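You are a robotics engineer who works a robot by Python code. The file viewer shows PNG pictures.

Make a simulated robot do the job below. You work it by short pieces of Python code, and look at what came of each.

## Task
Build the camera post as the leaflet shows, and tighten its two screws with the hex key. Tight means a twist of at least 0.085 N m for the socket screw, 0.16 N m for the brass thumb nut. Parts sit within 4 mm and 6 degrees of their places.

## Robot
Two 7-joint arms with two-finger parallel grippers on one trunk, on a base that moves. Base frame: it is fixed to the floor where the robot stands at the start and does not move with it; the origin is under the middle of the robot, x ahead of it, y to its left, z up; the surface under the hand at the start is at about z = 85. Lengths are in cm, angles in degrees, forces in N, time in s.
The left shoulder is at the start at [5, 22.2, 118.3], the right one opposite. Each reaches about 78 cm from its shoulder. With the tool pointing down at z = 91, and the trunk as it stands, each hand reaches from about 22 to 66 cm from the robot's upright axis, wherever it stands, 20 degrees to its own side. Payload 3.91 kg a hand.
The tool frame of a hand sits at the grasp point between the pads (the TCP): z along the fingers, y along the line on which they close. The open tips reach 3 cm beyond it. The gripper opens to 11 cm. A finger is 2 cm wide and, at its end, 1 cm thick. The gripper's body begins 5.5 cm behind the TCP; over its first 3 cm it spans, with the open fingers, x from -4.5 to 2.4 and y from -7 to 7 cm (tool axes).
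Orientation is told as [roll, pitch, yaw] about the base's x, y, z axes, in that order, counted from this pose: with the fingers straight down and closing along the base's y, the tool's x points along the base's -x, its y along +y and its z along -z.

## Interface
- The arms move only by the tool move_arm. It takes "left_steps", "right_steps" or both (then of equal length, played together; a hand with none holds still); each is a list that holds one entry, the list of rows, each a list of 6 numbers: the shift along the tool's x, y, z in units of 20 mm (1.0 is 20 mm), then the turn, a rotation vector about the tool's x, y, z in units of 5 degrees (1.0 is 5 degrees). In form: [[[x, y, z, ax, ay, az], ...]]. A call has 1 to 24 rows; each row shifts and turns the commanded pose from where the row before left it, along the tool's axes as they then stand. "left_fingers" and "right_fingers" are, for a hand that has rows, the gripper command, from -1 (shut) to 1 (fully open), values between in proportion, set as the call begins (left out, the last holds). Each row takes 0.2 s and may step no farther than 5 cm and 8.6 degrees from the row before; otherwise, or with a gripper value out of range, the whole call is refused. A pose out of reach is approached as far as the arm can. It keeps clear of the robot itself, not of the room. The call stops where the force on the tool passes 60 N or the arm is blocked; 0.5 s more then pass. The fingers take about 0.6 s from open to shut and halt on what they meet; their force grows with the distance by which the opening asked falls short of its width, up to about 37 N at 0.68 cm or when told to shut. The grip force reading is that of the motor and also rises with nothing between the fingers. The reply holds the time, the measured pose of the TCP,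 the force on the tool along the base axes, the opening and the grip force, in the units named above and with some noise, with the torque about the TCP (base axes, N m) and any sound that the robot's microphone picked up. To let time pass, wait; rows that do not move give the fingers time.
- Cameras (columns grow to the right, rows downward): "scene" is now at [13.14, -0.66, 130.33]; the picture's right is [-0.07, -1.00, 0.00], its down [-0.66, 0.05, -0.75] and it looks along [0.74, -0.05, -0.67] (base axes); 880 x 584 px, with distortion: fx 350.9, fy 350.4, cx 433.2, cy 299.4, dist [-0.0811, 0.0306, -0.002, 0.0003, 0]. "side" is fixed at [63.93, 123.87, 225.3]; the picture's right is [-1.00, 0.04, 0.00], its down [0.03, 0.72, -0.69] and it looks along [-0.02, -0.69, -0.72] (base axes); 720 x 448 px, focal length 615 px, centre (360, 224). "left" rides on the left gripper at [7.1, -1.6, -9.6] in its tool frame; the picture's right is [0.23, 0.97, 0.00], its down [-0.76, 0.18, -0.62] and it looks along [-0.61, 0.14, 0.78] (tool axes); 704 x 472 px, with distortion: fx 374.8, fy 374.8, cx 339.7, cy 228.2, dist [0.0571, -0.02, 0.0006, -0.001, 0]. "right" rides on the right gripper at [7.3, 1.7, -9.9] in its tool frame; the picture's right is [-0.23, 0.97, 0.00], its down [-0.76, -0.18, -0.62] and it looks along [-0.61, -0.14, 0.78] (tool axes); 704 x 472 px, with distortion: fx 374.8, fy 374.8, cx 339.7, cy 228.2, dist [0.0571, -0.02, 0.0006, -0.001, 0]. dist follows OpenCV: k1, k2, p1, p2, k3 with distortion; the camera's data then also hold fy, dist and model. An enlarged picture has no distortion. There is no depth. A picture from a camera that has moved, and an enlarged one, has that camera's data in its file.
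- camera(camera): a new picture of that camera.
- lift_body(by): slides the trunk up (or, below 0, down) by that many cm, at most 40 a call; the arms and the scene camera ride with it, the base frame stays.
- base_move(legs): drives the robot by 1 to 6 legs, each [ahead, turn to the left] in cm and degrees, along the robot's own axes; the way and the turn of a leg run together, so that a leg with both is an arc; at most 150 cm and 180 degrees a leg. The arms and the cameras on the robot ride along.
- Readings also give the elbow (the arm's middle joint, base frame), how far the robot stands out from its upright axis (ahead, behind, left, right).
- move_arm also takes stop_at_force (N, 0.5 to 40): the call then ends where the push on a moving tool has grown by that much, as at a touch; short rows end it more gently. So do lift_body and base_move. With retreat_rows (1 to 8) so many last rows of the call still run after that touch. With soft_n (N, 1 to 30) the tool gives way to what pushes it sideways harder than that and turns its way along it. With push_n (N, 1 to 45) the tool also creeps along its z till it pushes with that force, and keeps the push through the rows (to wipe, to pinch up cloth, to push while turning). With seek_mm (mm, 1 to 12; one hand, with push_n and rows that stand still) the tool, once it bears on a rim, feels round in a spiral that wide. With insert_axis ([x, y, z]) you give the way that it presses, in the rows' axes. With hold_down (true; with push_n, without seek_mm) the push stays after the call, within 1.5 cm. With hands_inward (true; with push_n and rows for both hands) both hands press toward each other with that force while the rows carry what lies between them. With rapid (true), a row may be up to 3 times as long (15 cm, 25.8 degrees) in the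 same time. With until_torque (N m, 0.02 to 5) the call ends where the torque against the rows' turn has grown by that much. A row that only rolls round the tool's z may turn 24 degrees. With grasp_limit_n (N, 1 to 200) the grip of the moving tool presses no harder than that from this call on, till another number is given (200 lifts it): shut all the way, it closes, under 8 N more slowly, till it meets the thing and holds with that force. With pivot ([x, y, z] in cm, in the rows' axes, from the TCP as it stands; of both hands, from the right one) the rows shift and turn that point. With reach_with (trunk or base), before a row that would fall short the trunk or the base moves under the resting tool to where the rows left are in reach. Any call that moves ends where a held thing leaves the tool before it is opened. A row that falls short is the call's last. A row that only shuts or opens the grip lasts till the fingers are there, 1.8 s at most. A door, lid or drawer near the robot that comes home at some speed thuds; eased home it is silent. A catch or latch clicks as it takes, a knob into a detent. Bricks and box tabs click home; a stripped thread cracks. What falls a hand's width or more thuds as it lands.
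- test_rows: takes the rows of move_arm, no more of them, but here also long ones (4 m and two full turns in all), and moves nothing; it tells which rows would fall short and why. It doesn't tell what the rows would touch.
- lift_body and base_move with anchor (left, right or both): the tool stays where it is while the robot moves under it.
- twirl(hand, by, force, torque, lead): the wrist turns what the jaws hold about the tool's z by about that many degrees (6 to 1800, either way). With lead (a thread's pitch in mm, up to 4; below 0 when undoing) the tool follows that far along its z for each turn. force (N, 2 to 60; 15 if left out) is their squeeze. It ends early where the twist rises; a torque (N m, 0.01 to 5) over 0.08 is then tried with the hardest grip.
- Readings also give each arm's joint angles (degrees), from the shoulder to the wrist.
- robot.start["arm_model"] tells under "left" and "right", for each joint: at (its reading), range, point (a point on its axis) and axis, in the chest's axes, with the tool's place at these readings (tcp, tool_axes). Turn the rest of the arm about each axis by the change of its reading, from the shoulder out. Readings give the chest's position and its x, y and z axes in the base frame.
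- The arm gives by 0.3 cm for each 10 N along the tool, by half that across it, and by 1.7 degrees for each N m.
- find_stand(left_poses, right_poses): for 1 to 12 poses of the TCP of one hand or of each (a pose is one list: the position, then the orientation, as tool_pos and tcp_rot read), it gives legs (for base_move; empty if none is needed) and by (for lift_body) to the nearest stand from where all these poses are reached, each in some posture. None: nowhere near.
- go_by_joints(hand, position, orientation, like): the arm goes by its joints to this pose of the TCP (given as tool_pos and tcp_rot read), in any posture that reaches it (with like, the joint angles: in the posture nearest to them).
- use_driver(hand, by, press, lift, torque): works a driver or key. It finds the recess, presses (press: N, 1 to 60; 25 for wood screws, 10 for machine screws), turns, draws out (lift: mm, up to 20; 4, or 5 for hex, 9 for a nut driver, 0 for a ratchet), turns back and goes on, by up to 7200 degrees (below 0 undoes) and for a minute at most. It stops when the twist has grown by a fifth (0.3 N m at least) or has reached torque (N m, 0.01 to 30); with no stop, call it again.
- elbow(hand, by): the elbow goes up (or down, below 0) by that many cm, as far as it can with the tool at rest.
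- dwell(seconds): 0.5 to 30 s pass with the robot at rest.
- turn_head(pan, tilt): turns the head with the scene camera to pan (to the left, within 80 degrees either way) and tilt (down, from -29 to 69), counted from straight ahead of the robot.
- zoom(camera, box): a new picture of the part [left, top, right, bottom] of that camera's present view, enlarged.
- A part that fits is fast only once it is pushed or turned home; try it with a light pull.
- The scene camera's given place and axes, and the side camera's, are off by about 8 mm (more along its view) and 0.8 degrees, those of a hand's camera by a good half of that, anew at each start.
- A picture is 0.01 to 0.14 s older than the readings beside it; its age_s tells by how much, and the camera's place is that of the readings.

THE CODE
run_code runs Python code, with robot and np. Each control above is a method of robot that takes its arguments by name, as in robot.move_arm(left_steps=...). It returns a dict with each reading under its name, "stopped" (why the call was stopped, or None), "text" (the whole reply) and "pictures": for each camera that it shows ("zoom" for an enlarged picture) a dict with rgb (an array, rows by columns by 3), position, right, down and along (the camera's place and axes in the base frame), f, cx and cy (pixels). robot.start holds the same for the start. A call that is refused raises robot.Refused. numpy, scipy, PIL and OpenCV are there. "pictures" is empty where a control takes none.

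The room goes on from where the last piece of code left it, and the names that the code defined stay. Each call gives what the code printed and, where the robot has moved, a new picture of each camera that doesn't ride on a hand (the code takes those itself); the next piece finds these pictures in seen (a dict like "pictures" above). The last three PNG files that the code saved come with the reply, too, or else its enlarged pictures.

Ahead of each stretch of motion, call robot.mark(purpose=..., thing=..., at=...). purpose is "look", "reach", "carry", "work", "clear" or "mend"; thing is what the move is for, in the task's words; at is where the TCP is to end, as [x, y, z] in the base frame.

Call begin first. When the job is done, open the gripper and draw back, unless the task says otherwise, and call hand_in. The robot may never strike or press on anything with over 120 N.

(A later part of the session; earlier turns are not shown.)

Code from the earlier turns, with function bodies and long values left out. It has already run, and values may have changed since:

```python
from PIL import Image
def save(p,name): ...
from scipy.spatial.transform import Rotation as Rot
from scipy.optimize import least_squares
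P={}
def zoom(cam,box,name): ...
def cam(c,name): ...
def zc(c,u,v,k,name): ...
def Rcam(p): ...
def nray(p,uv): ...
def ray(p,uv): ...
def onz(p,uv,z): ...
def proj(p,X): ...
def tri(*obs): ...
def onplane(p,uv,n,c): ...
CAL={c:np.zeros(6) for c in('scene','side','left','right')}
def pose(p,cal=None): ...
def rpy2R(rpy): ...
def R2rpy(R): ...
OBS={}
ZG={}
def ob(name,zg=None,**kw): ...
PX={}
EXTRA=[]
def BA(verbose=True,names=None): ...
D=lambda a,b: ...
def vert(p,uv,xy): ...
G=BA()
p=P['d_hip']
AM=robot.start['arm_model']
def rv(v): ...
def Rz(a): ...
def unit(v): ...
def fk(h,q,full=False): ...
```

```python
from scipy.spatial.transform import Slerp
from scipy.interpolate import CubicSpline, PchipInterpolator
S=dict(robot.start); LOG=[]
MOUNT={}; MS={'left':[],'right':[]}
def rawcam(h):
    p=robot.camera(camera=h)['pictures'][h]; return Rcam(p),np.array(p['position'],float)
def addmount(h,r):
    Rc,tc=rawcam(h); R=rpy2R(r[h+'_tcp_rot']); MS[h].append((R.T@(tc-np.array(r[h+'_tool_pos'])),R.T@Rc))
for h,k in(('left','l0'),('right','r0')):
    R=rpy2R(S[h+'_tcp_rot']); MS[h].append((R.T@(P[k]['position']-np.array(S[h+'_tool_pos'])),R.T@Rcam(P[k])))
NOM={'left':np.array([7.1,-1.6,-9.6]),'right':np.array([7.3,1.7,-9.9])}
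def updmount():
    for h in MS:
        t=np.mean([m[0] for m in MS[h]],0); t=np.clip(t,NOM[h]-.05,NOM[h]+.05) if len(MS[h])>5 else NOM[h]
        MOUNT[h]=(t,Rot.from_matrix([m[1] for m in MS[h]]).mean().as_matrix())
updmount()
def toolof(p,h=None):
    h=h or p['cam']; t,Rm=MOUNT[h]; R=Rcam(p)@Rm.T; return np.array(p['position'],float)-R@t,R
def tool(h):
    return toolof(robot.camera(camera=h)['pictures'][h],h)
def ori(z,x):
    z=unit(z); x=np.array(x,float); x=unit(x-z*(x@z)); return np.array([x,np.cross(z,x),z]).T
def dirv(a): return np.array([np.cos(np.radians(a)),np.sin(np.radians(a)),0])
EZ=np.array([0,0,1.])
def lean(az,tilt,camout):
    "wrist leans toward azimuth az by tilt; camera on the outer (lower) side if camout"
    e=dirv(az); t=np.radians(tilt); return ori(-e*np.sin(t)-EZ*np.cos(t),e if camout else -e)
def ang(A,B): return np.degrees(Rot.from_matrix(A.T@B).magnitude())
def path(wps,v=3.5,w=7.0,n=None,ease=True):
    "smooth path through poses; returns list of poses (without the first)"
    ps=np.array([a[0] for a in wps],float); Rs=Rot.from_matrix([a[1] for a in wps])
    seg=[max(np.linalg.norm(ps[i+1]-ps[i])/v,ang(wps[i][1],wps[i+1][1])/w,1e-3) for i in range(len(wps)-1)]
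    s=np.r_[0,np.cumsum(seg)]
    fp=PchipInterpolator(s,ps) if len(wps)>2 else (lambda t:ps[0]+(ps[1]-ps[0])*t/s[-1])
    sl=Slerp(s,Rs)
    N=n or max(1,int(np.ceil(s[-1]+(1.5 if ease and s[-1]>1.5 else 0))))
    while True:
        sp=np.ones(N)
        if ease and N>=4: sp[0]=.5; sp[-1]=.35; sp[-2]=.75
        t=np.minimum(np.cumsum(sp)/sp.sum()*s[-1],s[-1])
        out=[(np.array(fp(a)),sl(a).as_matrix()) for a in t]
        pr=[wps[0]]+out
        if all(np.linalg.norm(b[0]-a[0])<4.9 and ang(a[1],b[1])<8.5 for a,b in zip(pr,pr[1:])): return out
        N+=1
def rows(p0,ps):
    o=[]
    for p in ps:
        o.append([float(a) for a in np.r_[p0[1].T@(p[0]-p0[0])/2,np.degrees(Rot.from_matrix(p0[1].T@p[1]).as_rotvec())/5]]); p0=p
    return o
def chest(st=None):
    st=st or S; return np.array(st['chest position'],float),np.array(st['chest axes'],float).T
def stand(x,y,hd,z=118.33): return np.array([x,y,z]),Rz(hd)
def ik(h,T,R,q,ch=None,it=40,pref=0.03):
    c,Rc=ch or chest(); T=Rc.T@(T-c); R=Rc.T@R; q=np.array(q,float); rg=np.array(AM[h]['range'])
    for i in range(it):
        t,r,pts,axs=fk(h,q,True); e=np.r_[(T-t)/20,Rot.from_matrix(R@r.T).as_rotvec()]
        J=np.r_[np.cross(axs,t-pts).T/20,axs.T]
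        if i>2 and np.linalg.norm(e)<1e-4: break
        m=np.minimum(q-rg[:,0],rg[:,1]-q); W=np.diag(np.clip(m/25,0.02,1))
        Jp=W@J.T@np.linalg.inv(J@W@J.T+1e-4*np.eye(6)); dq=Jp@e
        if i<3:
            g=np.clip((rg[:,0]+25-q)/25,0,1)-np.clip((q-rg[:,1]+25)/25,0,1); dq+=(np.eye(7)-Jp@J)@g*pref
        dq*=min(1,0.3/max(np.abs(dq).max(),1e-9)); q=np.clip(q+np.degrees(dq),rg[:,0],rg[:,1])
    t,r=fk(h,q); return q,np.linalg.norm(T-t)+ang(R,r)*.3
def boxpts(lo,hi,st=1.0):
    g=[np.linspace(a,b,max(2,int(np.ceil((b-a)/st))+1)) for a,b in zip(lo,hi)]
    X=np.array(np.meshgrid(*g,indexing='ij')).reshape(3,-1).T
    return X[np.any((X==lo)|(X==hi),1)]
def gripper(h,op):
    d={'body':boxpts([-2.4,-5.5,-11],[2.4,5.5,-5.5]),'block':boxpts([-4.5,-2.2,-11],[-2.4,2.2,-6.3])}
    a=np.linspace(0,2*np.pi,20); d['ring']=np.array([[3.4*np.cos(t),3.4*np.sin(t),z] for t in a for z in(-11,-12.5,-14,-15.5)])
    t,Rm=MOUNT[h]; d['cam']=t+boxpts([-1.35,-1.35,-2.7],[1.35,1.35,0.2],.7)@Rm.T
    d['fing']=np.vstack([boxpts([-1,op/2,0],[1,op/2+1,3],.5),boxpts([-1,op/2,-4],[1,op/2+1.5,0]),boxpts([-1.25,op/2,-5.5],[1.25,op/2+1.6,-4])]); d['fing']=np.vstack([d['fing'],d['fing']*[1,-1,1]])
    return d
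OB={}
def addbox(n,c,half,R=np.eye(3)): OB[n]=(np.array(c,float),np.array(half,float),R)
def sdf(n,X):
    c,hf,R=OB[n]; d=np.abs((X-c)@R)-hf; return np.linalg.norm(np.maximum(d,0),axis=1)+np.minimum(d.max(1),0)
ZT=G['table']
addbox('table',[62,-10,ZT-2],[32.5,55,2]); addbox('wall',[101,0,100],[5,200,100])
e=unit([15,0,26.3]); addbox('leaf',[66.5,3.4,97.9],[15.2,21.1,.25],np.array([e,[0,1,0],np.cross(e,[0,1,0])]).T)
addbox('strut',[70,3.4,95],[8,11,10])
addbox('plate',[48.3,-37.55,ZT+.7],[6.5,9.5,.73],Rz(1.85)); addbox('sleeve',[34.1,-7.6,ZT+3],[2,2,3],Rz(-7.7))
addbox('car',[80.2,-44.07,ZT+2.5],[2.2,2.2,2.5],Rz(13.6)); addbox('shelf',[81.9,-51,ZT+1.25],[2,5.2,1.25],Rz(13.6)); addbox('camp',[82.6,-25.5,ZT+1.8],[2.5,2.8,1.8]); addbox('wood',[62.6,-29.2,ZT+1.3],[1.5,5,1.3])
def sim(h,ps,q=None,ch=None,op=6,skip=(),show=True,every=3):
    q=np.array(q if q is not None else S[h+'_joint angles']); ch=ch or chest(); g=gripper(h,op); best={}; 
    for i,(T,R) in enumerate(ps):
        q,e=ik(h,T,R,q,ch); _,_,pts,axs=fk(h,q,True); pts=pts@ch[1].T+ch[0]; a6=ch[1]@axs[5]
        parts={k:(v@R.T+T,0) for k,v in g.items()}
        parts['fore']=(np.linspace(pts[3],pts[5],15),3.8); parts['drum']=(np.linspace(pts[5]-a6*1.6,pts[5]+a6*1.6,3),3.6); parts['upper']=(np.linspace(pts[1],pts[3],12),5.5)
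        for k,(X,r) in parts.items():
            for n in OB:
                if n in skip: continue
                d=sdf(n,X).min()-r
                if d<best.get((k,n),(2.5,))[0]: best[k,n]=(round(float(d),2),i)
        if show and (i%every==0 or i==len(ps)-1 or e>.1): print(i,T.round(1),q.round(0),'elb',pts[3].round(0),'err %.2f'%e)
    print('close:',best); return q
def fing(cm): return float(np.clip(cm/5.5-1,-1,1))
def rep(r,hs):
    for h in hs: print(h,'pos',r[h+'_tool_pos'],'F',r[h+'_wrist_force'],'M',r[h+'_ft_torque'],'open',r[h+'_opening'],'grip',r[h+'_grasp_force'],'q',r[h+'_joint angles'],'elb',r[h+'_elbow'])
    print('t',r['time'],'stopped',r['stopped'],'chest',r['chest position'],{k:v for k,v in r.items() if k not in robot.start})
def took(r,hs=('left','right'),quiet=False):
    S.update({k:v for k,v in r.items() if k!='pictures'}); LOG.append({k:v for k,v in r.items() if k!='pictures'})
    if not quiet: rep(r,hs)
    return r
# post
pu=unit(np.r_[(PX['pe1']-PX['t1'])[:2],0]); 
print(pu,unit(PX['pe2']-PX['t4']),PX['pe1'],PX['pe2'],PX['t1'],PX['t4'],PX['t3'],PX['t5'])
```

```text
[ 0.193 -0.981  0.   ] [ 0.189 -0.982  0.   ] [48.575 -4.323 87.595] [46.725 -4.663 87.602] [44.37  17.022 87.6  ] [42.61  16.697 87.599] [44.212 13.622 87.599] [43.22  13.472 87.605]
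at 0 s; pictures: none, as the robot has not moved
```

```python
pu=unit([.191,-.9815,0]); pend=np.array([47.24,-4.56,ZT+1.5]); az=np.degrees(np.arctan2(-pu[1],-pu[0]))
Rg=lean(az,45,False); tip=pend-pu*13.5; tip[2]=ZT+1.1; Tg=tip-3*Rg[:,2]
Tpre=Tg-Rg[:,2]*7+EZ*3
cur=tool('left'); ps=path([cur,(Tpre,Rg)]); print(len(ps),az)
q=sim('left',ps+path([(Tpre,Rg),(Tg,Rg)]))
print(robot.test_rows(left_steps=[rows(cur,ps)])['text'])
Rp=lean(91.85,45,True)
# carry as pure roll plus small yaw
def rollpath(A,B,sgn,n):
    Rr=A[1]@Rz(sgn*180); d=Rot.from_matrix(B[1]@Rr.T).as_rotvec()
    return [(A[0]+(B[0]-A[0])*t, rv(d*t)@A[1]@Rz(sgn*180*t)) for t in np.linspace(0,1,n+1)[1:]]
up=(Tg+EZ*8,Rg)
for sg in(1,-1):
    print(sg); q2=sim('left',path([(Tg,Rg),up])+rollpath(up,(np.array([32,-12,110.]),Rp),sg,24),q,every=4)
```

```text
17 101.01213420303415
0 [ 40.5  -0.6 113.2] [111.  13. -89.  89. 112. -95.  80.] elb [ 33.  27. 129.] err 0.00
3 [ 41.    2.6 109.8] [105.  24. -91.  95. 113. -86.  93.] elb [ 32.  33. 126.] err 0.00
6 [ 41.6   5.8 106.3] [100.  35. -92. 101. 113. -77. 104.] elb [ 30.  38. 123.] err 0.00
9 [ 42.2   9.1 102.9] [ 94.  45. -93. 105. 113. -67. 114.] elb [ 27.  42. 120.] err 0.00
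12 [42.7 12.3 99.4] [ 88.  55. -95. 107. 114. -55. 122.] elb [ 24.  46. 117.] err 0.00
15 [43.2 15.3 96.3] [ 82.  62. -96. 109. 115. -44. 129.] elb [ 20.  48. 116.] err 0.00
18 [43.7 13.6 92.6] [ 78.  58. -99. 106. 112. -38. 130.] elb [ 22.  47. 114.] err 0.00
21 [44.3 10.8 87.9] [  73.   51. -101.  101.  110.  -32.  130.] elb [ 24.  44. 112.] err 0.00
close: {('fing', 'table'): (0.39, 21)}
every row is in reach
1
0 [44.3 10.8 89.5] [  75.   52. -101.  102.  109.  -33.  132.] elb [ 24.  45. 113.] err 0.00
4 [43.7  9.8 96.5] [ 84.  54. -98. 109. 108. -39. 134.] elb [ 24.  45. 116.] err 0.00
8 [41.7  6.  98.9] [ 85.  51. -96. 114. 102. -40. 116.] elb [ 25.  44. 116.] err 0.00
12 [ 39.7   2.2 101.2] [ 88.  46. -95. 118.  97. -41.  97.] elb [ 27.  42. 117.] err 0.00
16 [ 37.6  -1.6 103.6] [ 90.  40. -93. 120.  93. -43.  77.] elb [ 29.  40. 118.] err 0.00
20 [ 35.6  -5.4 105.9] [ 93.  33. -91. 120.  91. -44.  55.] elb [ 31.  37. 120.] err 0.00
24 [ 33.5  -9.2 108.2] [ 96.  25. -89. 119.  90. -45.  32.] elb [ 33.  33. 121.] err 0.00
27 [ 32. -12. 110.] [ 99.  19. -88. 117.  90. -47.  13.] elb [ 33.  30. 123.] err 0.00
close: {('fing', 'table'): (1.93, 0)}
-1
0 [44.3 10.8 89.5] [  75.   52. -101.  102.  109.  -33.  132.] elb [ 24.  45. 113.] err 0.00
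4 [43.7  9.8 96.5] [  85.   54. -100.  109.  109.  -38.  149.] elb [ 24.  45. 116.] err 0.00
8 [41.7  6.  98.9] [ 114.   41. -133.  114.  135.  -20.  169.] elb [ 27.  41. 127.] err 0.00
12 [ 39.7   2.2 101.2] [ 126.   29. -141.  118.  164.  -12.  172.] elb [ 28.  36. 133.] err 3.23
13 [ 39.1   1.3 101.8] [ 127.   27. -141.  118.  164.  -12.  172.] elb [ 28.  35. 133.] err 6.41
14 [ 38.6   0.3 102.4] [ 129.   25. -141.  118.  164.  -11.  172.] elb [ 28.  34. 134.] err 9.58
15 [ 38.1  -0.6 103. ] [ 130.   23. -141.  118.  164.  -12.  172.] elb [ 27.  33. 135.] err 12.78
16 [ 37.6  -1.6 103.6] [ 131.   21. -140.  118.  164.  -12.  172.] elb [ 27.  32. 136.] err 16.02
17 [ 37.1  -2.5 104.1] [ 132.   19. -140.  118.  164.  -13.  172.] elb [ 27.  31. 136.] err 19.35
18 [ 36.6  -3.5 104.7] [ 134.   17. -140.  117.  164.  -15.  172.] elb [ 27.  30. 137.] err 22.83
19 [ 36.1  -4.4 105.3] [ 135.   15. -140.  115.  164.  -18.  172.] elb [ 27.  29. 138.] err 26.56
20 [ 35.6  -5.4 105.9] [ 136.   12. -140.  113.  164.  -22.  172.] elb [ 27.  27. 138.] err 30.69
21 [ 35.1  -6.3 106.5] [ 137.    9. -141.  108.  164.  -29.  172.] elb [ 26.  26. 139.] err 35.38
22 [ 34.6  -7.3 107.1] [ 137.    6. -142.  102.  164.  -40.  172.] elb [ 27.  24. 139.] err 40.62
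23 [ 34.   -8.2 107.7] [ 135.    3. -144.   94.  164.  -53.  172.] elb [ 27.  23. 138.] err 45.99
24 [ 33.5  -9.2 108.2] [ 133.    1. -146.   85.  164.  -67.  172.] elb [ 28.  22. 137.] err 50.95
25 [ 33.  -10.1 108.8] [ 130.   -1. -147.   78.  164.  -78.  172.] elb [ 29.  21. 136.] err 54.51
26 [ 32.5 -11.1 109.4] [ 126.   -2. -147.   72.  164.  -86.  172.] elb [ 30.  20. 134.] err 57.60
27 [ 32. -12. 110.] [ 122.   -3. -147.   66.  164.  -94.  172.] elb [ 31.  20. 133.] err 60.62
close: {('fing', 'table'): (1.93, 0)}
at 0 s; pictures: scene, side
```

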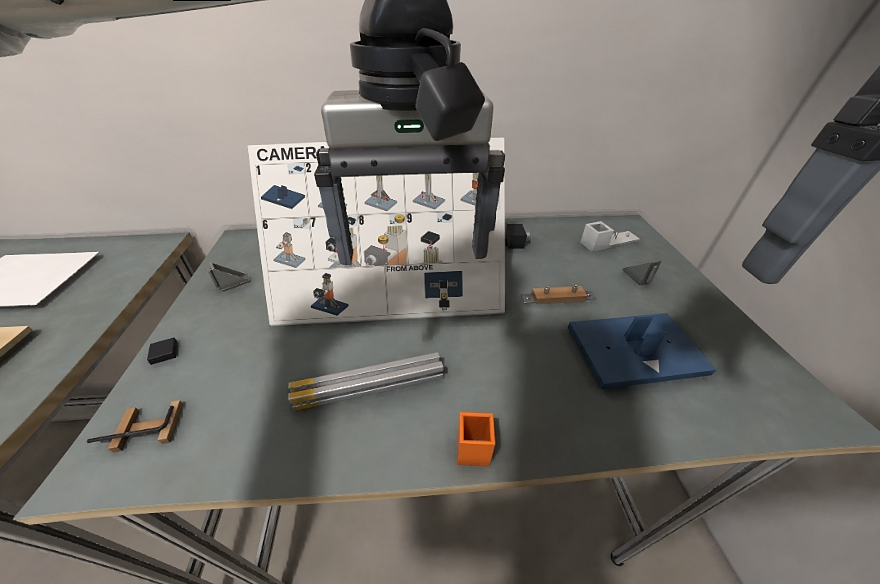

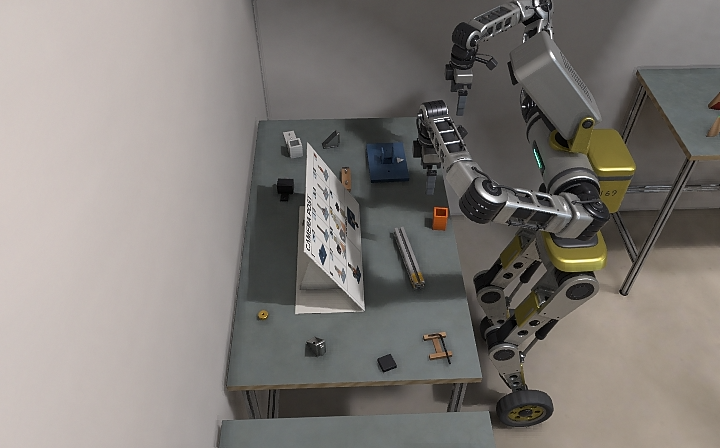

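```python
def mv(h,ps,cur=None,op=None,quiet=False,**kw):
    cur=cur or tool(h); rw=rows(cur,ps); r=None
    nch=int(np.ceil(len(rw)/24)); sz=int(np.ceil(len(rw)/nch))
    for i in range(0,len(rw),sz):
        a={h+'_steps':[rw[i:i+sz]]}
        if op is not None and i==0: a[h+'_fingers']=fing(op)
        r=took(robot.move_arm(**a,**kw),[h],quiet=True)
        if r['stopped']: break
    if not quiet: rep(r,[h])
    addmount(h,r)
    return r
def err(h,tgt):
    T,R=tool(h); return (T-tgt[0]).round(2),np.degrees(Rot.from_matrix(R@tgt[1].T).as_rotvec()).round(2)
L=lambda v:[round(float(a),1) for a in v]
robot.mark(purpose='reach',thing='post',at=L(Tg))
r=mv('left',ps,cur,op=6.5); print(r['text']); print(err('left',(Tpre,Rg)))
cam('left','l1'); zoom('scene',[250,150,510,275],'s_leafall')
```

```text
left pos [43.32, 15.8, 96.0] F [0.3, -0.3, -0.2] M [-0.02, 0.01, -0.04] open 6.51 grip 0.0 q [78.8, 63.3, -94.4, 108.3, 114.8, -43.2, 129.0] elb [19.54, 47.81, 115.65]
t 3.9 stopped None chest [0.16, 0.07, 118.81] {"left joints allow a turn about the tool's z of": [300.0, -70.0]}
time: 3.9
left_tool_pos: [43.32, 15.8, 96.0]
left_tcp_rot: [-0.1, 45.2, 100.9]
left_wrist_force: [0.3, -0.3, -0.2]
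left_ft_torque: [-0.02, 0.01, -0.04]
left_opening: 6.51
left_grasp_force: 0.0
left_joint angles: [78.8, 63.3, -94.4, 108.3, 114.8, -43.2, 129.0]
left_elbow: [19.54, 47.81, 115.65]
right_tool_pos: [28.75, -28.47, 119.44]
right_tcp_rot: [-0.1, -0.1, 0.1]
right_wrist_force: [-0.4, 0.1, 0.0]
right_ft_torque: [-0.02, 0.03, 0.02]
right_opening: 10.98
right_grasp_force: 0.2
right_joint angles: [5.0, 127.9, 21.6, 123.2, -44.3, 88.5, -141.6]
right_elbow: [5.01, -45.19, 137.5]
left joints allow a turn about the tool's z of: [300.0, -70.0]
trunk travel left (down, up): [-42.5, 5.7]
robot x, y, heading: [-0.12, -0.0, 0.0]
stands out: [48.4, 29.3, 54.3, 52.7]
chest position: [0.16, 0.07, 118.81]
chest axes: [[1.0, 0.0, 0.0], [0.0, 1.0, 0.0], [0.0, 0.0, 1.0]]
head pan, tilt: [-4.1, 41.7]
(array([ 0.04,  0.04, -0.03]), array([-0.23, -0.09, -0.2 ]))
at 4 s; pictures: scene, side, l1.png, s_leafall.png
```

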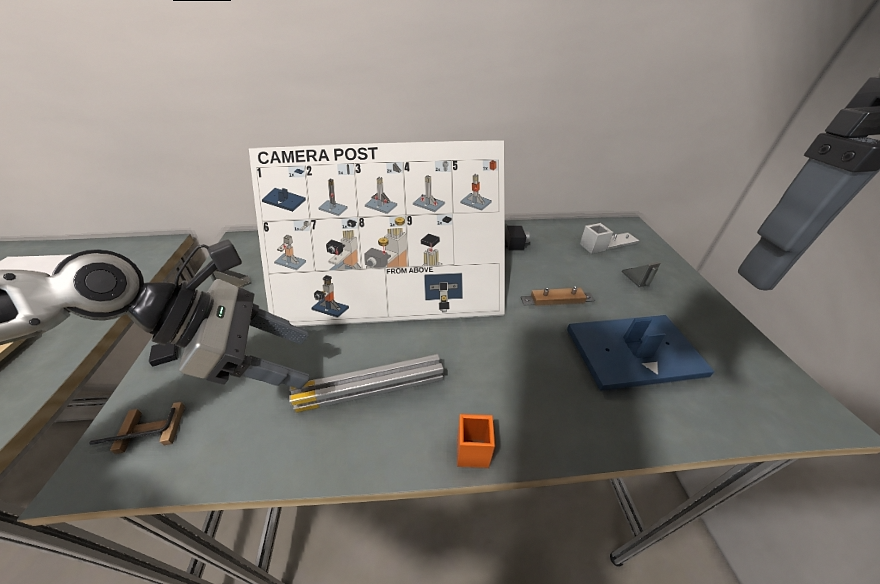

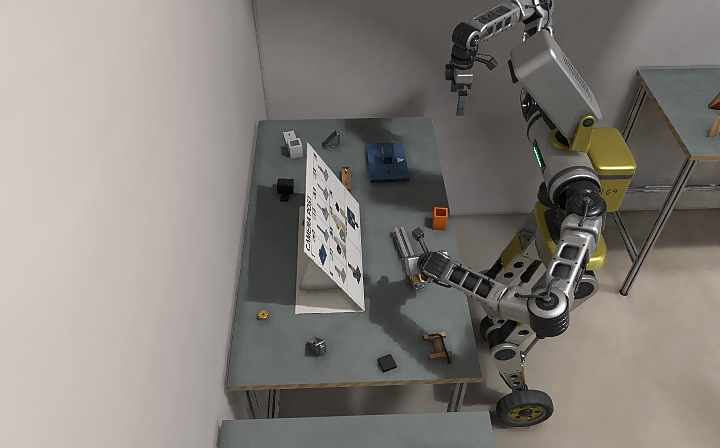

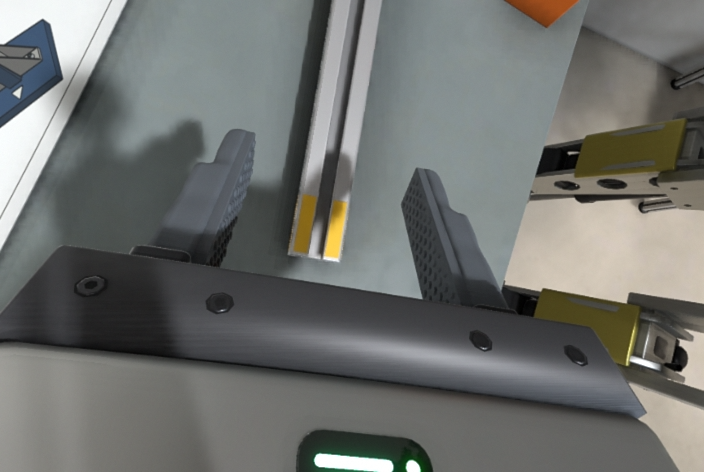

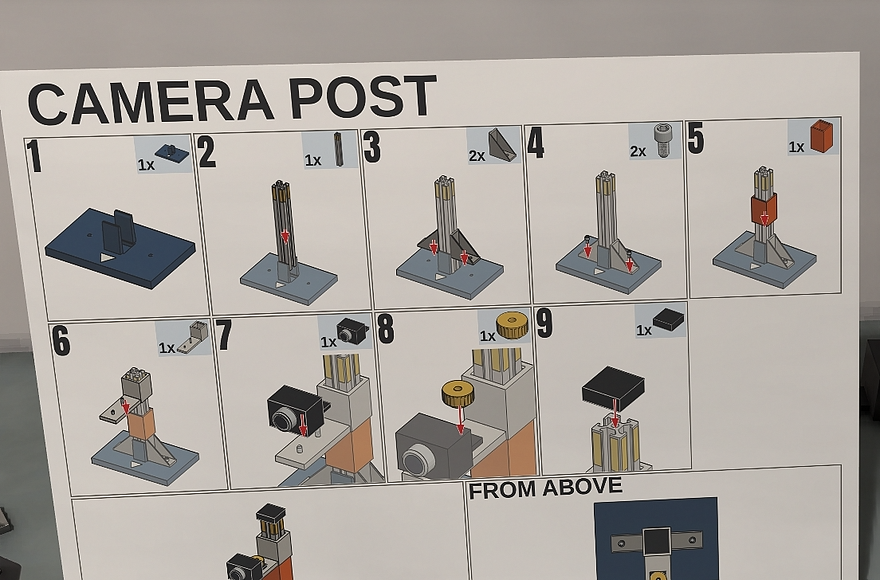

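```python
zc('scene',428,186,6,'s_leaf34'); zc('scene',375,240,6,'s_leaf78'); zc('left',325,215,4,'l1_post')
```

```text
at 4 s; pictures: s_leaf34.png, s_leaf78.png, l1_post.png
```

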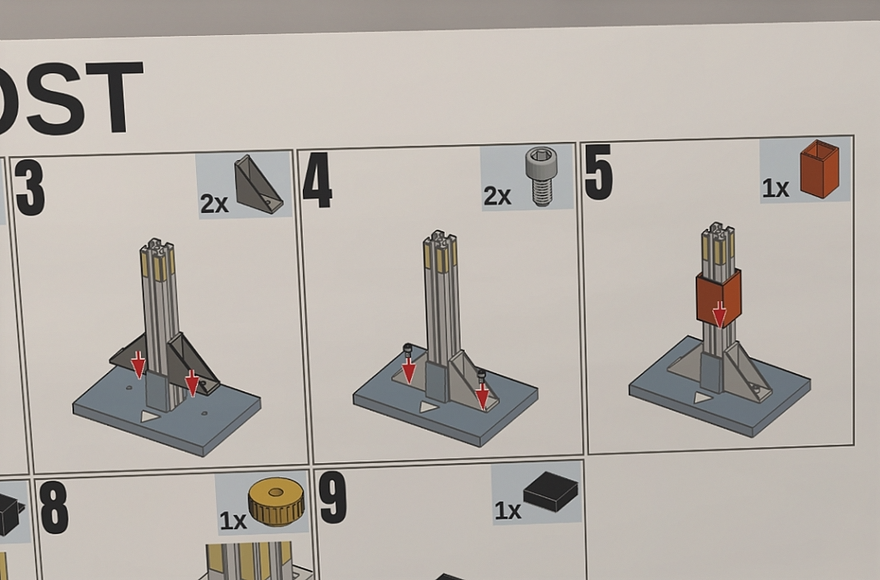

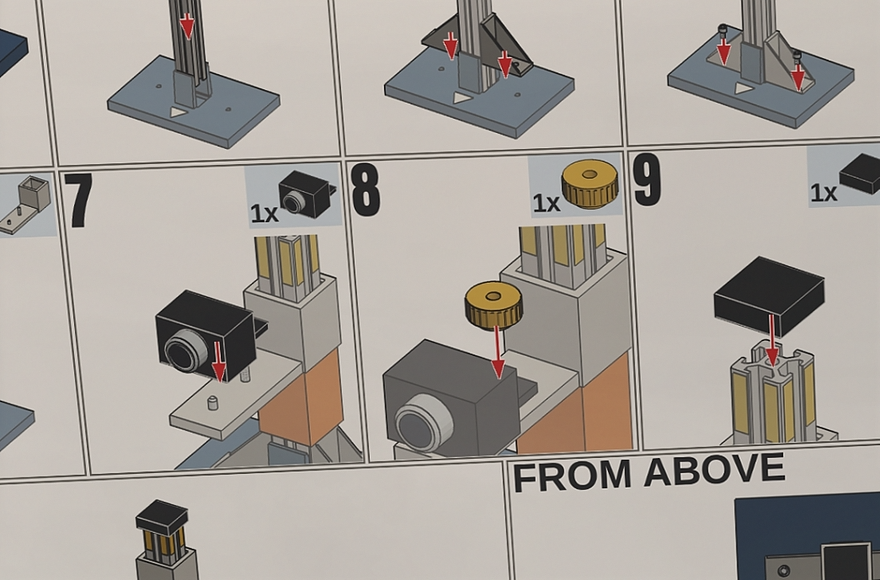

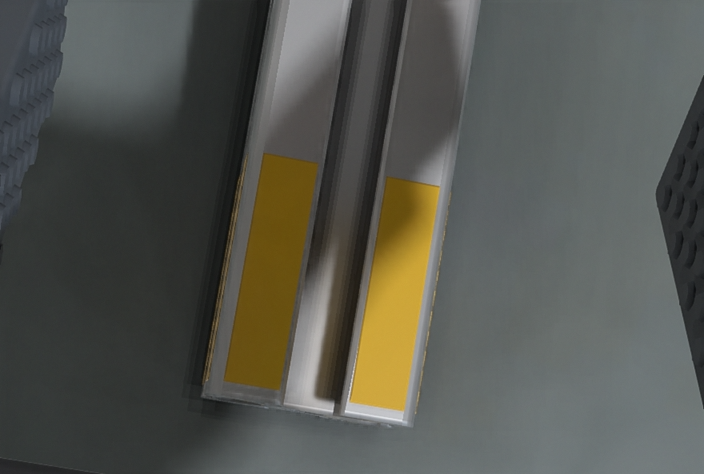

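```python
for n,uv in dict(t1=(224,381),t2=(263,153),t3=(317,163),t4=(350,402),t5=(387,178),t6=(439,187)).items():
    print(n,proj(P['l1_post'],PX[n])[0],uv); ob(n,l1_post=uv)
zc('left',60,80,5,'l1_leaf'); zc('left',550,40,5,'l1_slv'); zc('scene',330,297,6,'s_leafB')
```

```text
t1 [195.567 359.327] (224, 381)
t2 [236.382 128.122] (263, 153)
t3 [292.766 137.627] (317, 163)
t4 [322.992 381.806] (350, 402)
t5 [361.841 153.678] (387, 178)
t6 [416.852 160.55 ] (439, 187)
at 4 s; pictures: l1_leaf.png, l1_slv.png, s_leafB.png
```

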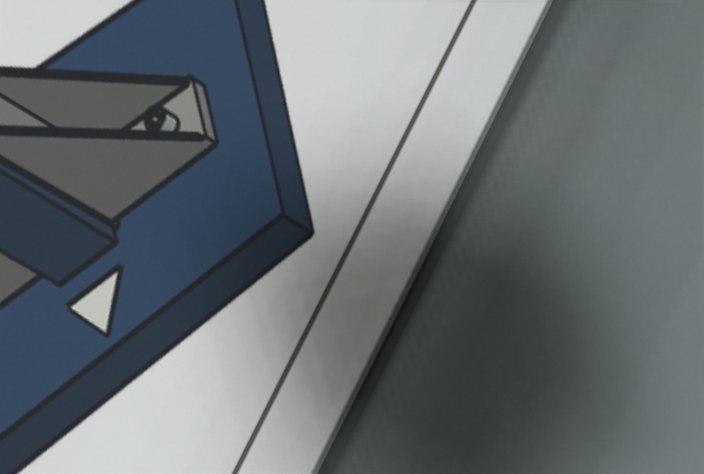

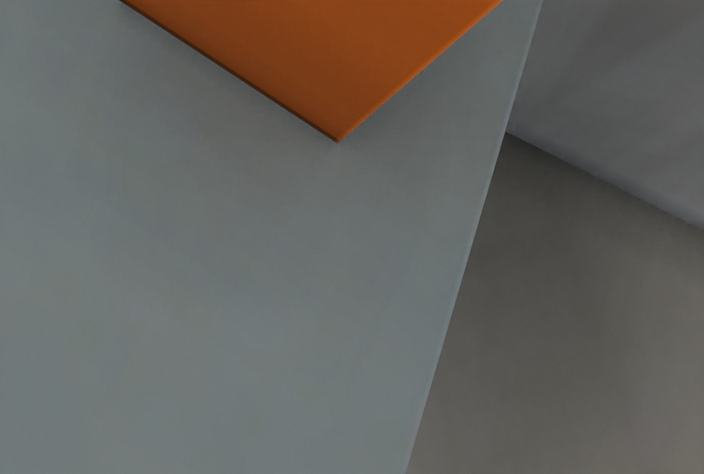

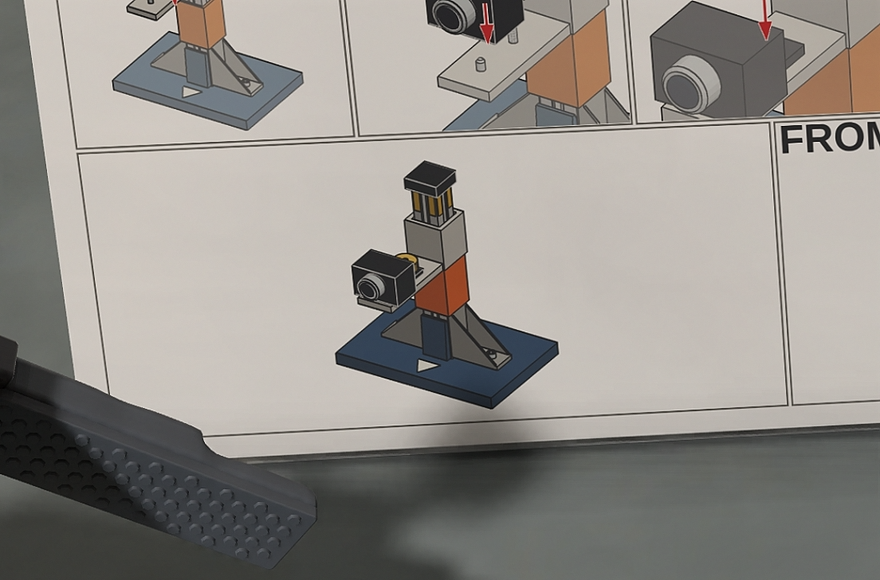

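```python
ob('lg1',s_leafB=(493,408),l1_leaf=(313,233)); ob('lg2',s_leafB=(420,372),l1_leaf=(107,335)); ob('lg3',s_leafB=(511,360),l1_leaf=(215,143))
ob('vFLb',l1_slv=(338,142)); ob('lf5',s_leafB=(792,405))
for n in('mFL',): OBS[n].pop('d_cam')
OBS['k4'].pop('d_key'); OBS['vFL'].pop('d_post')
EXTRA[:]=[lambda X,G:[(np.linalg.norm(X['bhL']-X['bhR'])-11)/.03,(np.linalg.norm(X['bFL']-X['bFR'])-18.98)/.04] if 'bhL' in X else []]
G=BA()
for n in('t1','t2','t3','t4','t5','t6','pe1','pe2','bhL','bhR','bo1','bo4'): print(n,PX[n])
updmount(); print(MOUNT); print([m[0] for m in MS['left']])
```

```text
scene [0.378 0.615 0.283 0.003 0.818 1.405] +- [0.063 0.098 0.08  0.107 0.121 0.243]
side [-0.233  0.166  0.203  0.051  0.168  0.042] +- [0.071 0.101 0.103 0.333 0.257 0.488]
left [-0.382  0.29   0.126  0.055  0.098 -1.208] +- [0.091 0.084 0.094 0.109 0.1   0.235]
right [ 0.034 -0.158 -0.24  -0.332 -0.1   -0.378] +- [0.101 0.114 0.101 0.135 0.115 0.257]
{'ctop': 89.535, 'gtop': 90.122, 'mtop': 88.093, 'plate': 86.112, 'ptop': 87.544, 'rest': 85.705, 'scr': 87.219, 'shelf': 85.308, 'slv': 90.558, 'table': 84.614, 'wood': 85.926}
rms 1.2556707144941788 [(13.2, 'lg3', 's_leafB'), (2.5, 'vBL', 'd_post'), (2.4, 'bFLb', 'd_base'), (2.3, 'scrL', 's_scr'), (2.3, 'gL_u1', 'd_gusL'), (2.2, 'bFLb', 'r_base'), (2.0, 't4', 'l_post'), (1.9, 'scrR', 'd_base')]
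t1 [44.016 16.989 87.546]
t2 [44.648 13.748 87.55 ]
t3 [43.874 13.59  87.541]
t4 [42.244 16.652 87.548]
t5 [42.858 13.426 87.552]
t6 [42.097 13.253 87.539]
pe1 [48.223 -4.445 87.536]
pe2 [46.367 -4.784 87.544]
bhL [ 47.819 -32.216  86.111]
bhR [ 48.172 -43.218  86.112]
bo1 [ 38.186   3.407 120.009]
bo4 [ 38.274  -5.807 119.972]
{'left': (array([ 7.1, -1.6, -9.6]), array([[ 0.227, -0.761, -0.607],
       [ 0.974,  0.177,  0.142],
       [-0.001, -0.624,  0.782]])), 'right': (array([ 7.3,  1.7, -9.9]), array([[-0.23 , -0.762, -0.605],
       [ 0.973, -0.182, -0.141],
       [-0.002, -0.621,  0.783]]))}
[array([ 7.086, -1.69 , -9.388]), array([ 7.084, -1.615, -9.411])]
at 4 s; pictures: none, as the robot has not moved
```

```python
def pair(c,a,b,name,k=6):
    pa=zc(c,*a,k,name+'a'); pb=zc(c,*b,k,name+'b')
    Image.fromarray(np.hstack([pa['rgb'],pb['rgb']])).save(name+'.png')
def rm(*n):
    import os
    for a in n: os.remove(a+'.png')
pair('left',(235,160),(420,195),'l1_f'); pair('right',(200,210),(500,150),'r1_f'); rm('l1_fa','l1_fb','r1_fa','r1_fb')
im=Image.fromarray(P['l0']['rgb']); Image.fromarray(np.hstack([np.array(im.crop((130,100,247,179)).resize((702,474),Image.BICUBIC)),np.array(im.crop((420,160,537,239)).resize((702,474),Image.BICUBIC))])).save('t1.png')
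print(Tpre,tool('left')[0],S['left_tool_pos'])
```

```text
[43.311 15.632 95.883] [43.353 15.68  95.857] [43.32, 15.8, 96.0]
at 4 s; pictures: l1_f.png, r1_f.png, t1.png
```

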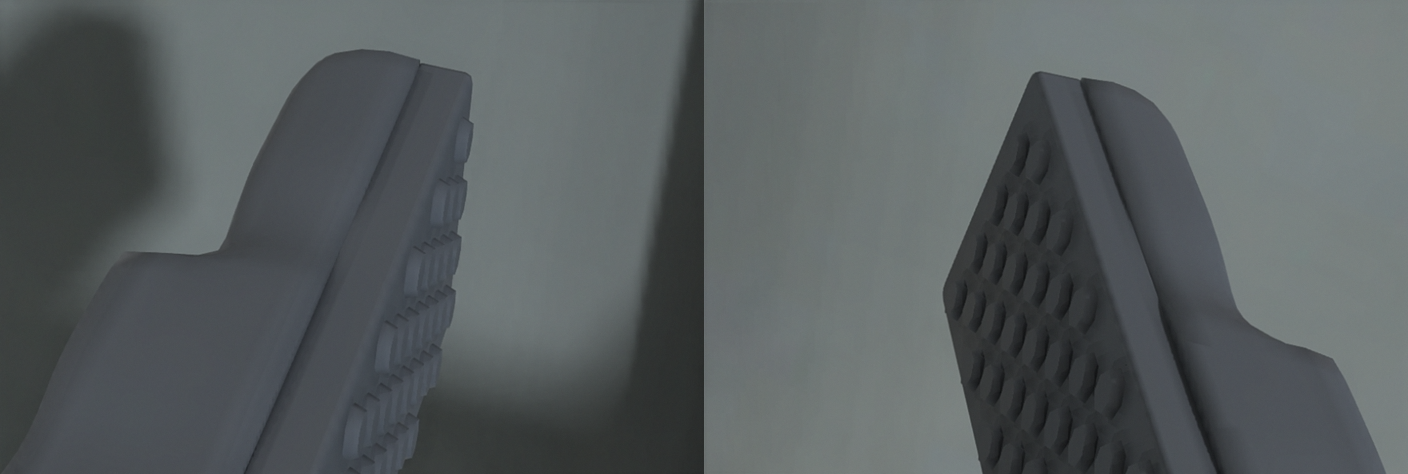

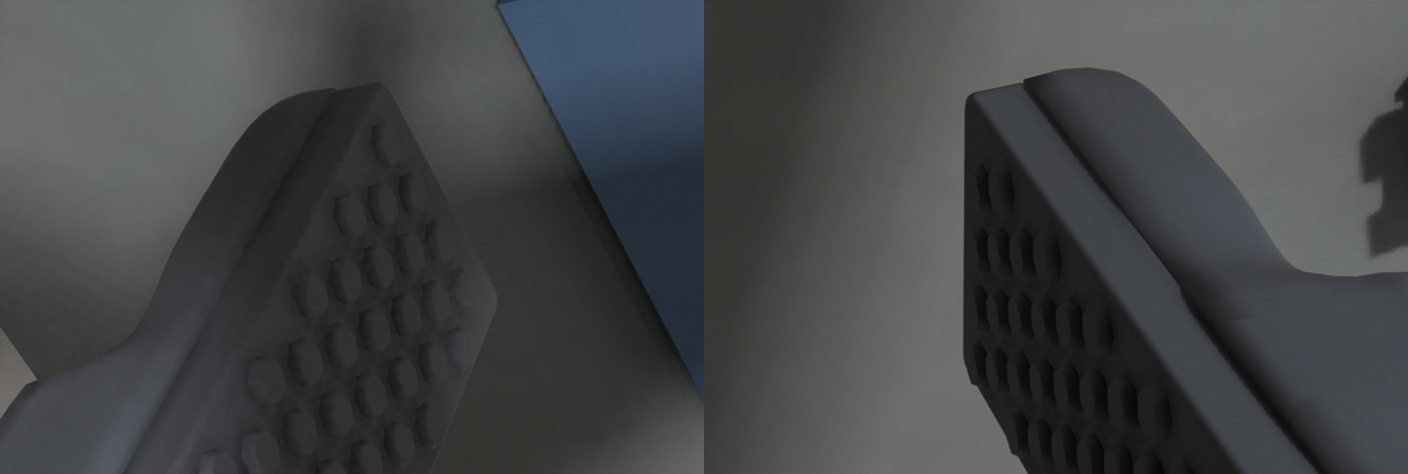

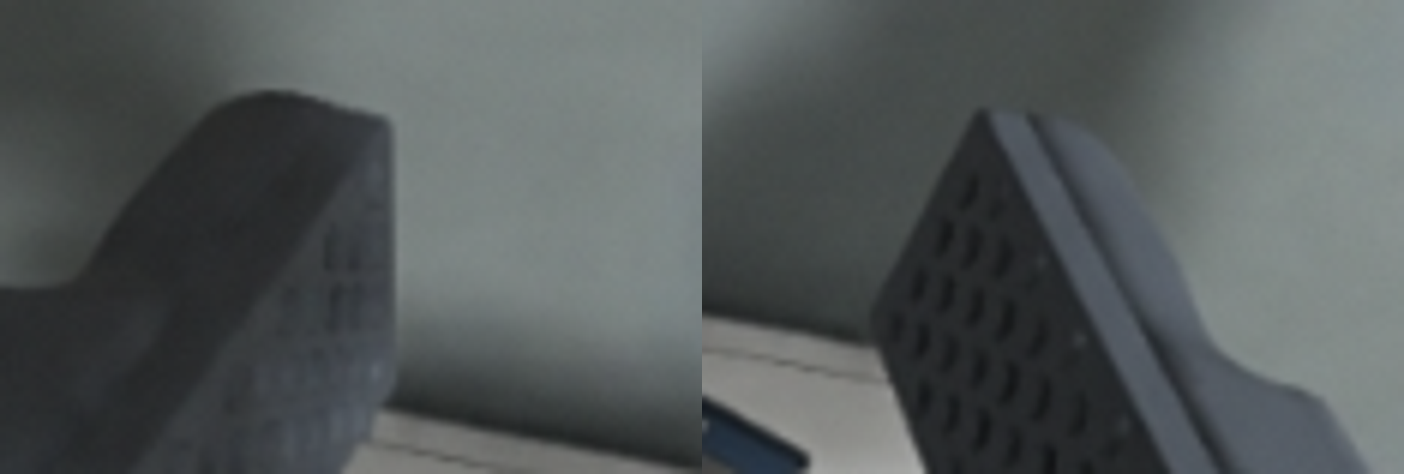

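```python
OBS.pop('lg3'); PX.pop('lg3')
FO=[('l1_fa',(473,72),1,-1,6.51),('l1_fb',(331,70),1,1,6.51),('l1_fb',(237,292),-1,1,6.51),
('r1_fa',(383,81),1,-1,10.98),('r1_fa',(499,297),-1,-1,10.98),('r1_fb',(262,94),1,1,10.98),('r1_fb',(260,362),-1,1,10.98),
('l0',(195.25,119.4),1,-1,10.97),('l0',(195.4,164.9),-1,-1,10.97),('l0',(466.25,177.4),1,1,10.97),('l0',(446.9,212.6),-1,1,10.97)]
for k,uv,sx,sy,op in FO:
    T,R=toolof(P[k]); o,d=ray(P[k],uv); o=R.T@(o-T); d=R.T@d
    print(k,sx,sy,'at z=3:',o+d*(3-o[2])/d[2],' at y:',o+d*(sy*op/2-o[1])/d[1])
```

```text
l1_fa 1 -1 at z=3: [ 0.959 -3.34   3.   ]  at y: [ 1.311 -3.255  2.296]
l1_fb 1 1 at z=3: [0.93  3.234 3.   ]  at y: [0.901 3.255 3.057]
l1_fb -1 1 at z=3: [-0.981  3.217  3.   ]  at y: [-1.049  3.255  3.106]
r1_fa 1 -1 at z=3: [ 1.028 -5.738  3.   ]  at y: [ 1.258 -5.49   2.547]
r1_fa -1 -1 at z=3: [-0.858 -5.728  3.   ]  at y: [-0.574 -5.49   2.564]
r1_fb 1 1 at z=3: [0.984 5.262 3.   ]  at y: [0.584 5.49  3.784]
r1_fb -1 1 at z=3: [-0.92   5.254  3.   ]  at y: [-1.455  5.49   3.815]
l0 1 -1 at z=3: [ 0.96  -5.556  3.   ]  at y: [ 1.085 -5.485  2.75 ]
l0 -1 -1 at z=3: [-1.013 -5.572  3.   ]  at y: [-0.815 -5.485  2.694]
l0 1 1 at z=3: [0.936 5.441 3.   ]  at y: [0.894 5.485 3.083]
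l0 -1 1 at z=3: [-0.957  5.399  3.   ]  at y: [-1.063  5.485  3.164]
at 4 s; pictures: none, as the robot has not moved
```

```python
from scipy.sparse import lil_matrix
PRI={'scene':[.5,.5,.5,.5,.5,1.2],'side':[.5,.5,.5,.5,.5,1.2],'left':[.28,.28,.28,.28,.28,.8],'right':[.28,.28,.28,.28,.28,.8]}
def BA(verbose=True,names=None):
    names=names or list(OBS); cams=list(CAL); groups=sorted(set(ZG[n] for n in names if n in ZG))
    pics=sorted(set(k for n in names for k in OBS[n])|set(f[0] for f in FO))
    # one small pose error per distinct camera pose
    key=lambda k:(P[k]['cam'],)+tuple(np.round(P[k]['position'],1))+tuple(np.round(P[k]['along'],2))
    views=sorted(set(key(k) for k in pics)); vi={k:views.index(key(k)) for k in pics}
    ol=[(i,n,k) for i,n in enumerate(names) for k in OBS[n]]
    NR=np.array([nray(P[k],OBS[n][k])[:2] for i,n,k in ol]); FF=np.array([P[k]['f'] for i,n,k in ol])[:,None]
    pi=np.array([o[0] for o in ol]); ki=np.array([pics.index(o[2]) for o in ol])
    RC=np.array([Rcam(P[k]) for k in pics]); TC=np.array([P[k]['position'] for k in pics],float); ci=np.array([cams.index(P[k]['cam']) for k in pics]); vv=np.array([vi[k] for k in pics])
    fo=[]
    for k,uv,sx,sy,op in FO:
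        T,R=toolof(P[k]); fo.append((pics.index(k),T+R@[sx*.97,sy*(op/2+.01),3],nray(P[k],uv)[:2]))
    X0=[]
    for n in names:
        o=[(P[k],uv) for k,uv in OBS[n].items()]
        X0.append(PX[n] if n in PX else (tri(*o)[0] if len(o)>1 else onz(*o[0],86)))
    X0=np.array(X0); g0=[np.mean([X0[i,2] for i,n in enumerate(names) if ZG.get(n)==g]) for g in groups]
    zi=np.array([i for i,n in enumerate(names) if n in ZG]); gi=np.array([groups.index(ZG[names[i]]) for i in zi])
    nv=len(views)*6; ng=len(groups)
    x0=np.r_[np.concatenate([CAL[c] for c in cams]),np.zeros(nv),g0,X0.ravel()]
    pri=np.array([PRI[c] for c in cams])
    def f(x,L=None):
        cal=x[:24].reshape(4,6); V=x[24:24+nv].reshape(-1,6); Gv=x[24+nv:24+nv+ng]; X=x[24+nv+ng:].reshape(-1,3)
        def ps(c): return RC@Rot.from_rotvec(np.radians(c[:,:3])).as_matrix(), TC+np.einsum('kij,kj->ki',RC,c[:,3:])
        R,t=ps(cal[ci]+V[vv]); c=np.einsum('nij,ni->nj',R[ki],X[pi]-t[ki]); e=(c[:,:2]/c[:,2:]-NR)*FF
        if L is not None: L+=[(float(np.hypot(*a)),o[1],o[2]) for a,o in zip(e,ol)]
        r=[(cal/pri).ravel(),(V/[.02,.02,.02,.02,.02,.02]).ravel(),e.ravel()/1.2,(X[zi,2]-Gv[gi])/.02]
        R,t=ps(cal[ci])
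        for k,Xf,n in fo:
            c=(Xf-t[k])@R[k]; r.append((c[:2]/c[2]-n)*c[2]/.06)
        G=dict(zip(groups,Gv)); XX=dict(zip(names,X))
        if 'table' in G: r.append([(G['table']-85)/0.5])
        for fn in EXTRA: r.append(np.atleast_1d(fn(XX,G)))
        return np.concatenate(r)
    s=least_squares(f,x0,loss='soft_l1',f_scale=2.0,max_nfev=40)
    x=s.x; L=[]; f(x,L)
    for i,c in enumerate(cams): CAL[c]=x[6*i:6*i+6].copy()
    G=dict(zip(groups,x[24+nv:24+nv+ng])); PX.update(zip(names,x[24+nv+ng:].reshape(-1,3)))
    sd=np.sqrt(np.diag(np.linalg.pinv(s.jac.T@s.jac)))
    if verbose:
        for i,c in enumerate(cams): print(c,CAL[c],'+-',sd[6*i:6*i+6])
        print({g:round(float(v),3) for g,v in G.items()}); print('rms',np.sqrt(np.mean([l[0]**2 for l in L])),[(round(a,1),b,c) for a,b,c in sorted(L)[::-1][:8]],'view err',np.abs(x[24:24+nv]).max().round(3))
    return G
G=BA(); ZT=G['table']
for n in('t1','t2','t3','t4','t5','t6','pe1','pe2','bhL','bhR','bo1','bo4'): print(n,PX[n])
sc=(PX['t3']+PX['t5'])/2; pu=unit(np.r_[(PX['pe2']-PX['t4']+PX['pe1']-PX['t1'])[:2],0]); pend=sc+pu*((PX['pe2']-sc)@pu); pend[2]=ZT+1.5
az=np.degrees(np.arctan2(-pu[1],-pu[0])); Rg=lean(az,45,False); tip=pend-pu*13.5; tip[2]=ZT+1.05; Tg=tip-3*Rg[:,2]; print(pend,az,Tg)
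```

```text
scene [ 0.402  0.591  0.249 -0.052  0.811  1.463] +- [0.061 0.081 0.061 0.064 0.058 0.064]
side [-0.253  0.114  0.18   0.318  0.071  0.521] +- [0.073 0.094 0.079 0.293 0.241 0.329]
left [-0.398  0.32   0.082  0.117  0.093 -1.213] +- [0.076 0.067 0.076 0.029 0.034 0.055]
right [ 0.015 -0.225 -0.305 -0.074 -0.106 -0.379] +- [0.082 0.084 0.069 0.042 0.042 0.06 ]
{'ctop': 89.673, 'gtop': 90.254, 'mtop': 88.237, 'plate': 86.252, 'ptop': 87.687, 'rest': 85.849, 'scr': 87.361, 'shelf': 85.461, 'slv': 90.7, 'table': 84.762, 'wood': 86.071}
rms 0.8357918026525555 [(2.5, 'vBL', 'd_post'), (2.4, 'bFLb', 'd_base'), (2.4, 'bFLb', 'r_base'), (2.3, 'scrL', 's_scr'), (2.2, 'gL_u1', 'd_gusL'), (2.0, 't4', 'l_post'), (1.8, 't1', 'd_post'), (1.8, 'scrR', 'd_base')] view err 0.013
t1 [43.947 16.979 87.689]
t2 [44.578 13.755 87.693]
t3 [43.808 13.597 87.684]
t4 [42.184 16.642 87.691]
t5 [42.798 13.433 87.695]
t6 [42.041 13.26  87.682]
pe1 [48.158 -4.364 87.679]
pe2 [46.31  -4.703 87.687]
bhL [ 47.782 -32.021  86.253]
bhR [ 48.155 -43.012  86.25 ]
bo1 [ 38.156   3.46  120.011]
bo4 [ 38.232  -5.724 119.989]
[46.84  -4.6   86.262] 101.04982303266856 [43.846 10.732 87.934]
at 4 s; pictures: none, as the robot has not moved
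```

```python
addbox('table',[62,-10,ZT-2],[32.5,55,2])
cur=tool('left'); ps=path([cur,(Tg-Rg[:,2]*3,Rg),(Tg,Rg)],v=2.5)
robot.mark(purpose='reach',thing='post',at=L(Tg))
r=mv('left',ps,cur); print(err('left',(Tg,Rg)))
def grip(h,op,n=1,**kw):
    r=took(robot.move_arm(**{h+'_steps':[[[0]*6]*n],h+'_fingers':fing(op)},**kw),[h]); return r
if not r['stopped']: r=grip('left',0)
cam('left','l2'); Gp=tool('left'); print(Gp[0])
```

```text
left pos [43.75, 10.78, 88.06] F [0.6, 0.1, 0.7] M [0.0, 0.01, -0.03] open 6.51 grip 0.1 q [71.0, 52.0, -98.4, 101.8, 106.1, -32.6, 132.6] elb [23.75, 44.52, 111.83]
t 5.6 stopped None chest [0.15, 0.07, 118.81] {"left joints allow a turn about the tool's z of": [300.0, -80.0]}
(array([0.03, 0.04, 0.04]), array([ 0.32, -0.27,  0.16]))
left pos [43.79, 10.81, 88.05] F [0.7, 0.7, -1.0] M [-0.01, 0.01, -0.06] open 2.99 grip 37.4 q [70.9, 51.9, -98.2, 101.6, 106.4, -32.8, 132.2] elb [23.75, 44.52, 111.83]
t 6.3 stopped None chest [0.16, 0.08, 118.81] {'left_mean force': [0.02, 0.04, 0.0], 'right_mean force': [-0.04, -0.04, -0.04], "left joints allow a turn about the tool's z of": [300.0, -80.0]}
[43.908 10.802 87.965]
at 6 s; pictures: scene, side, l2.png
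```

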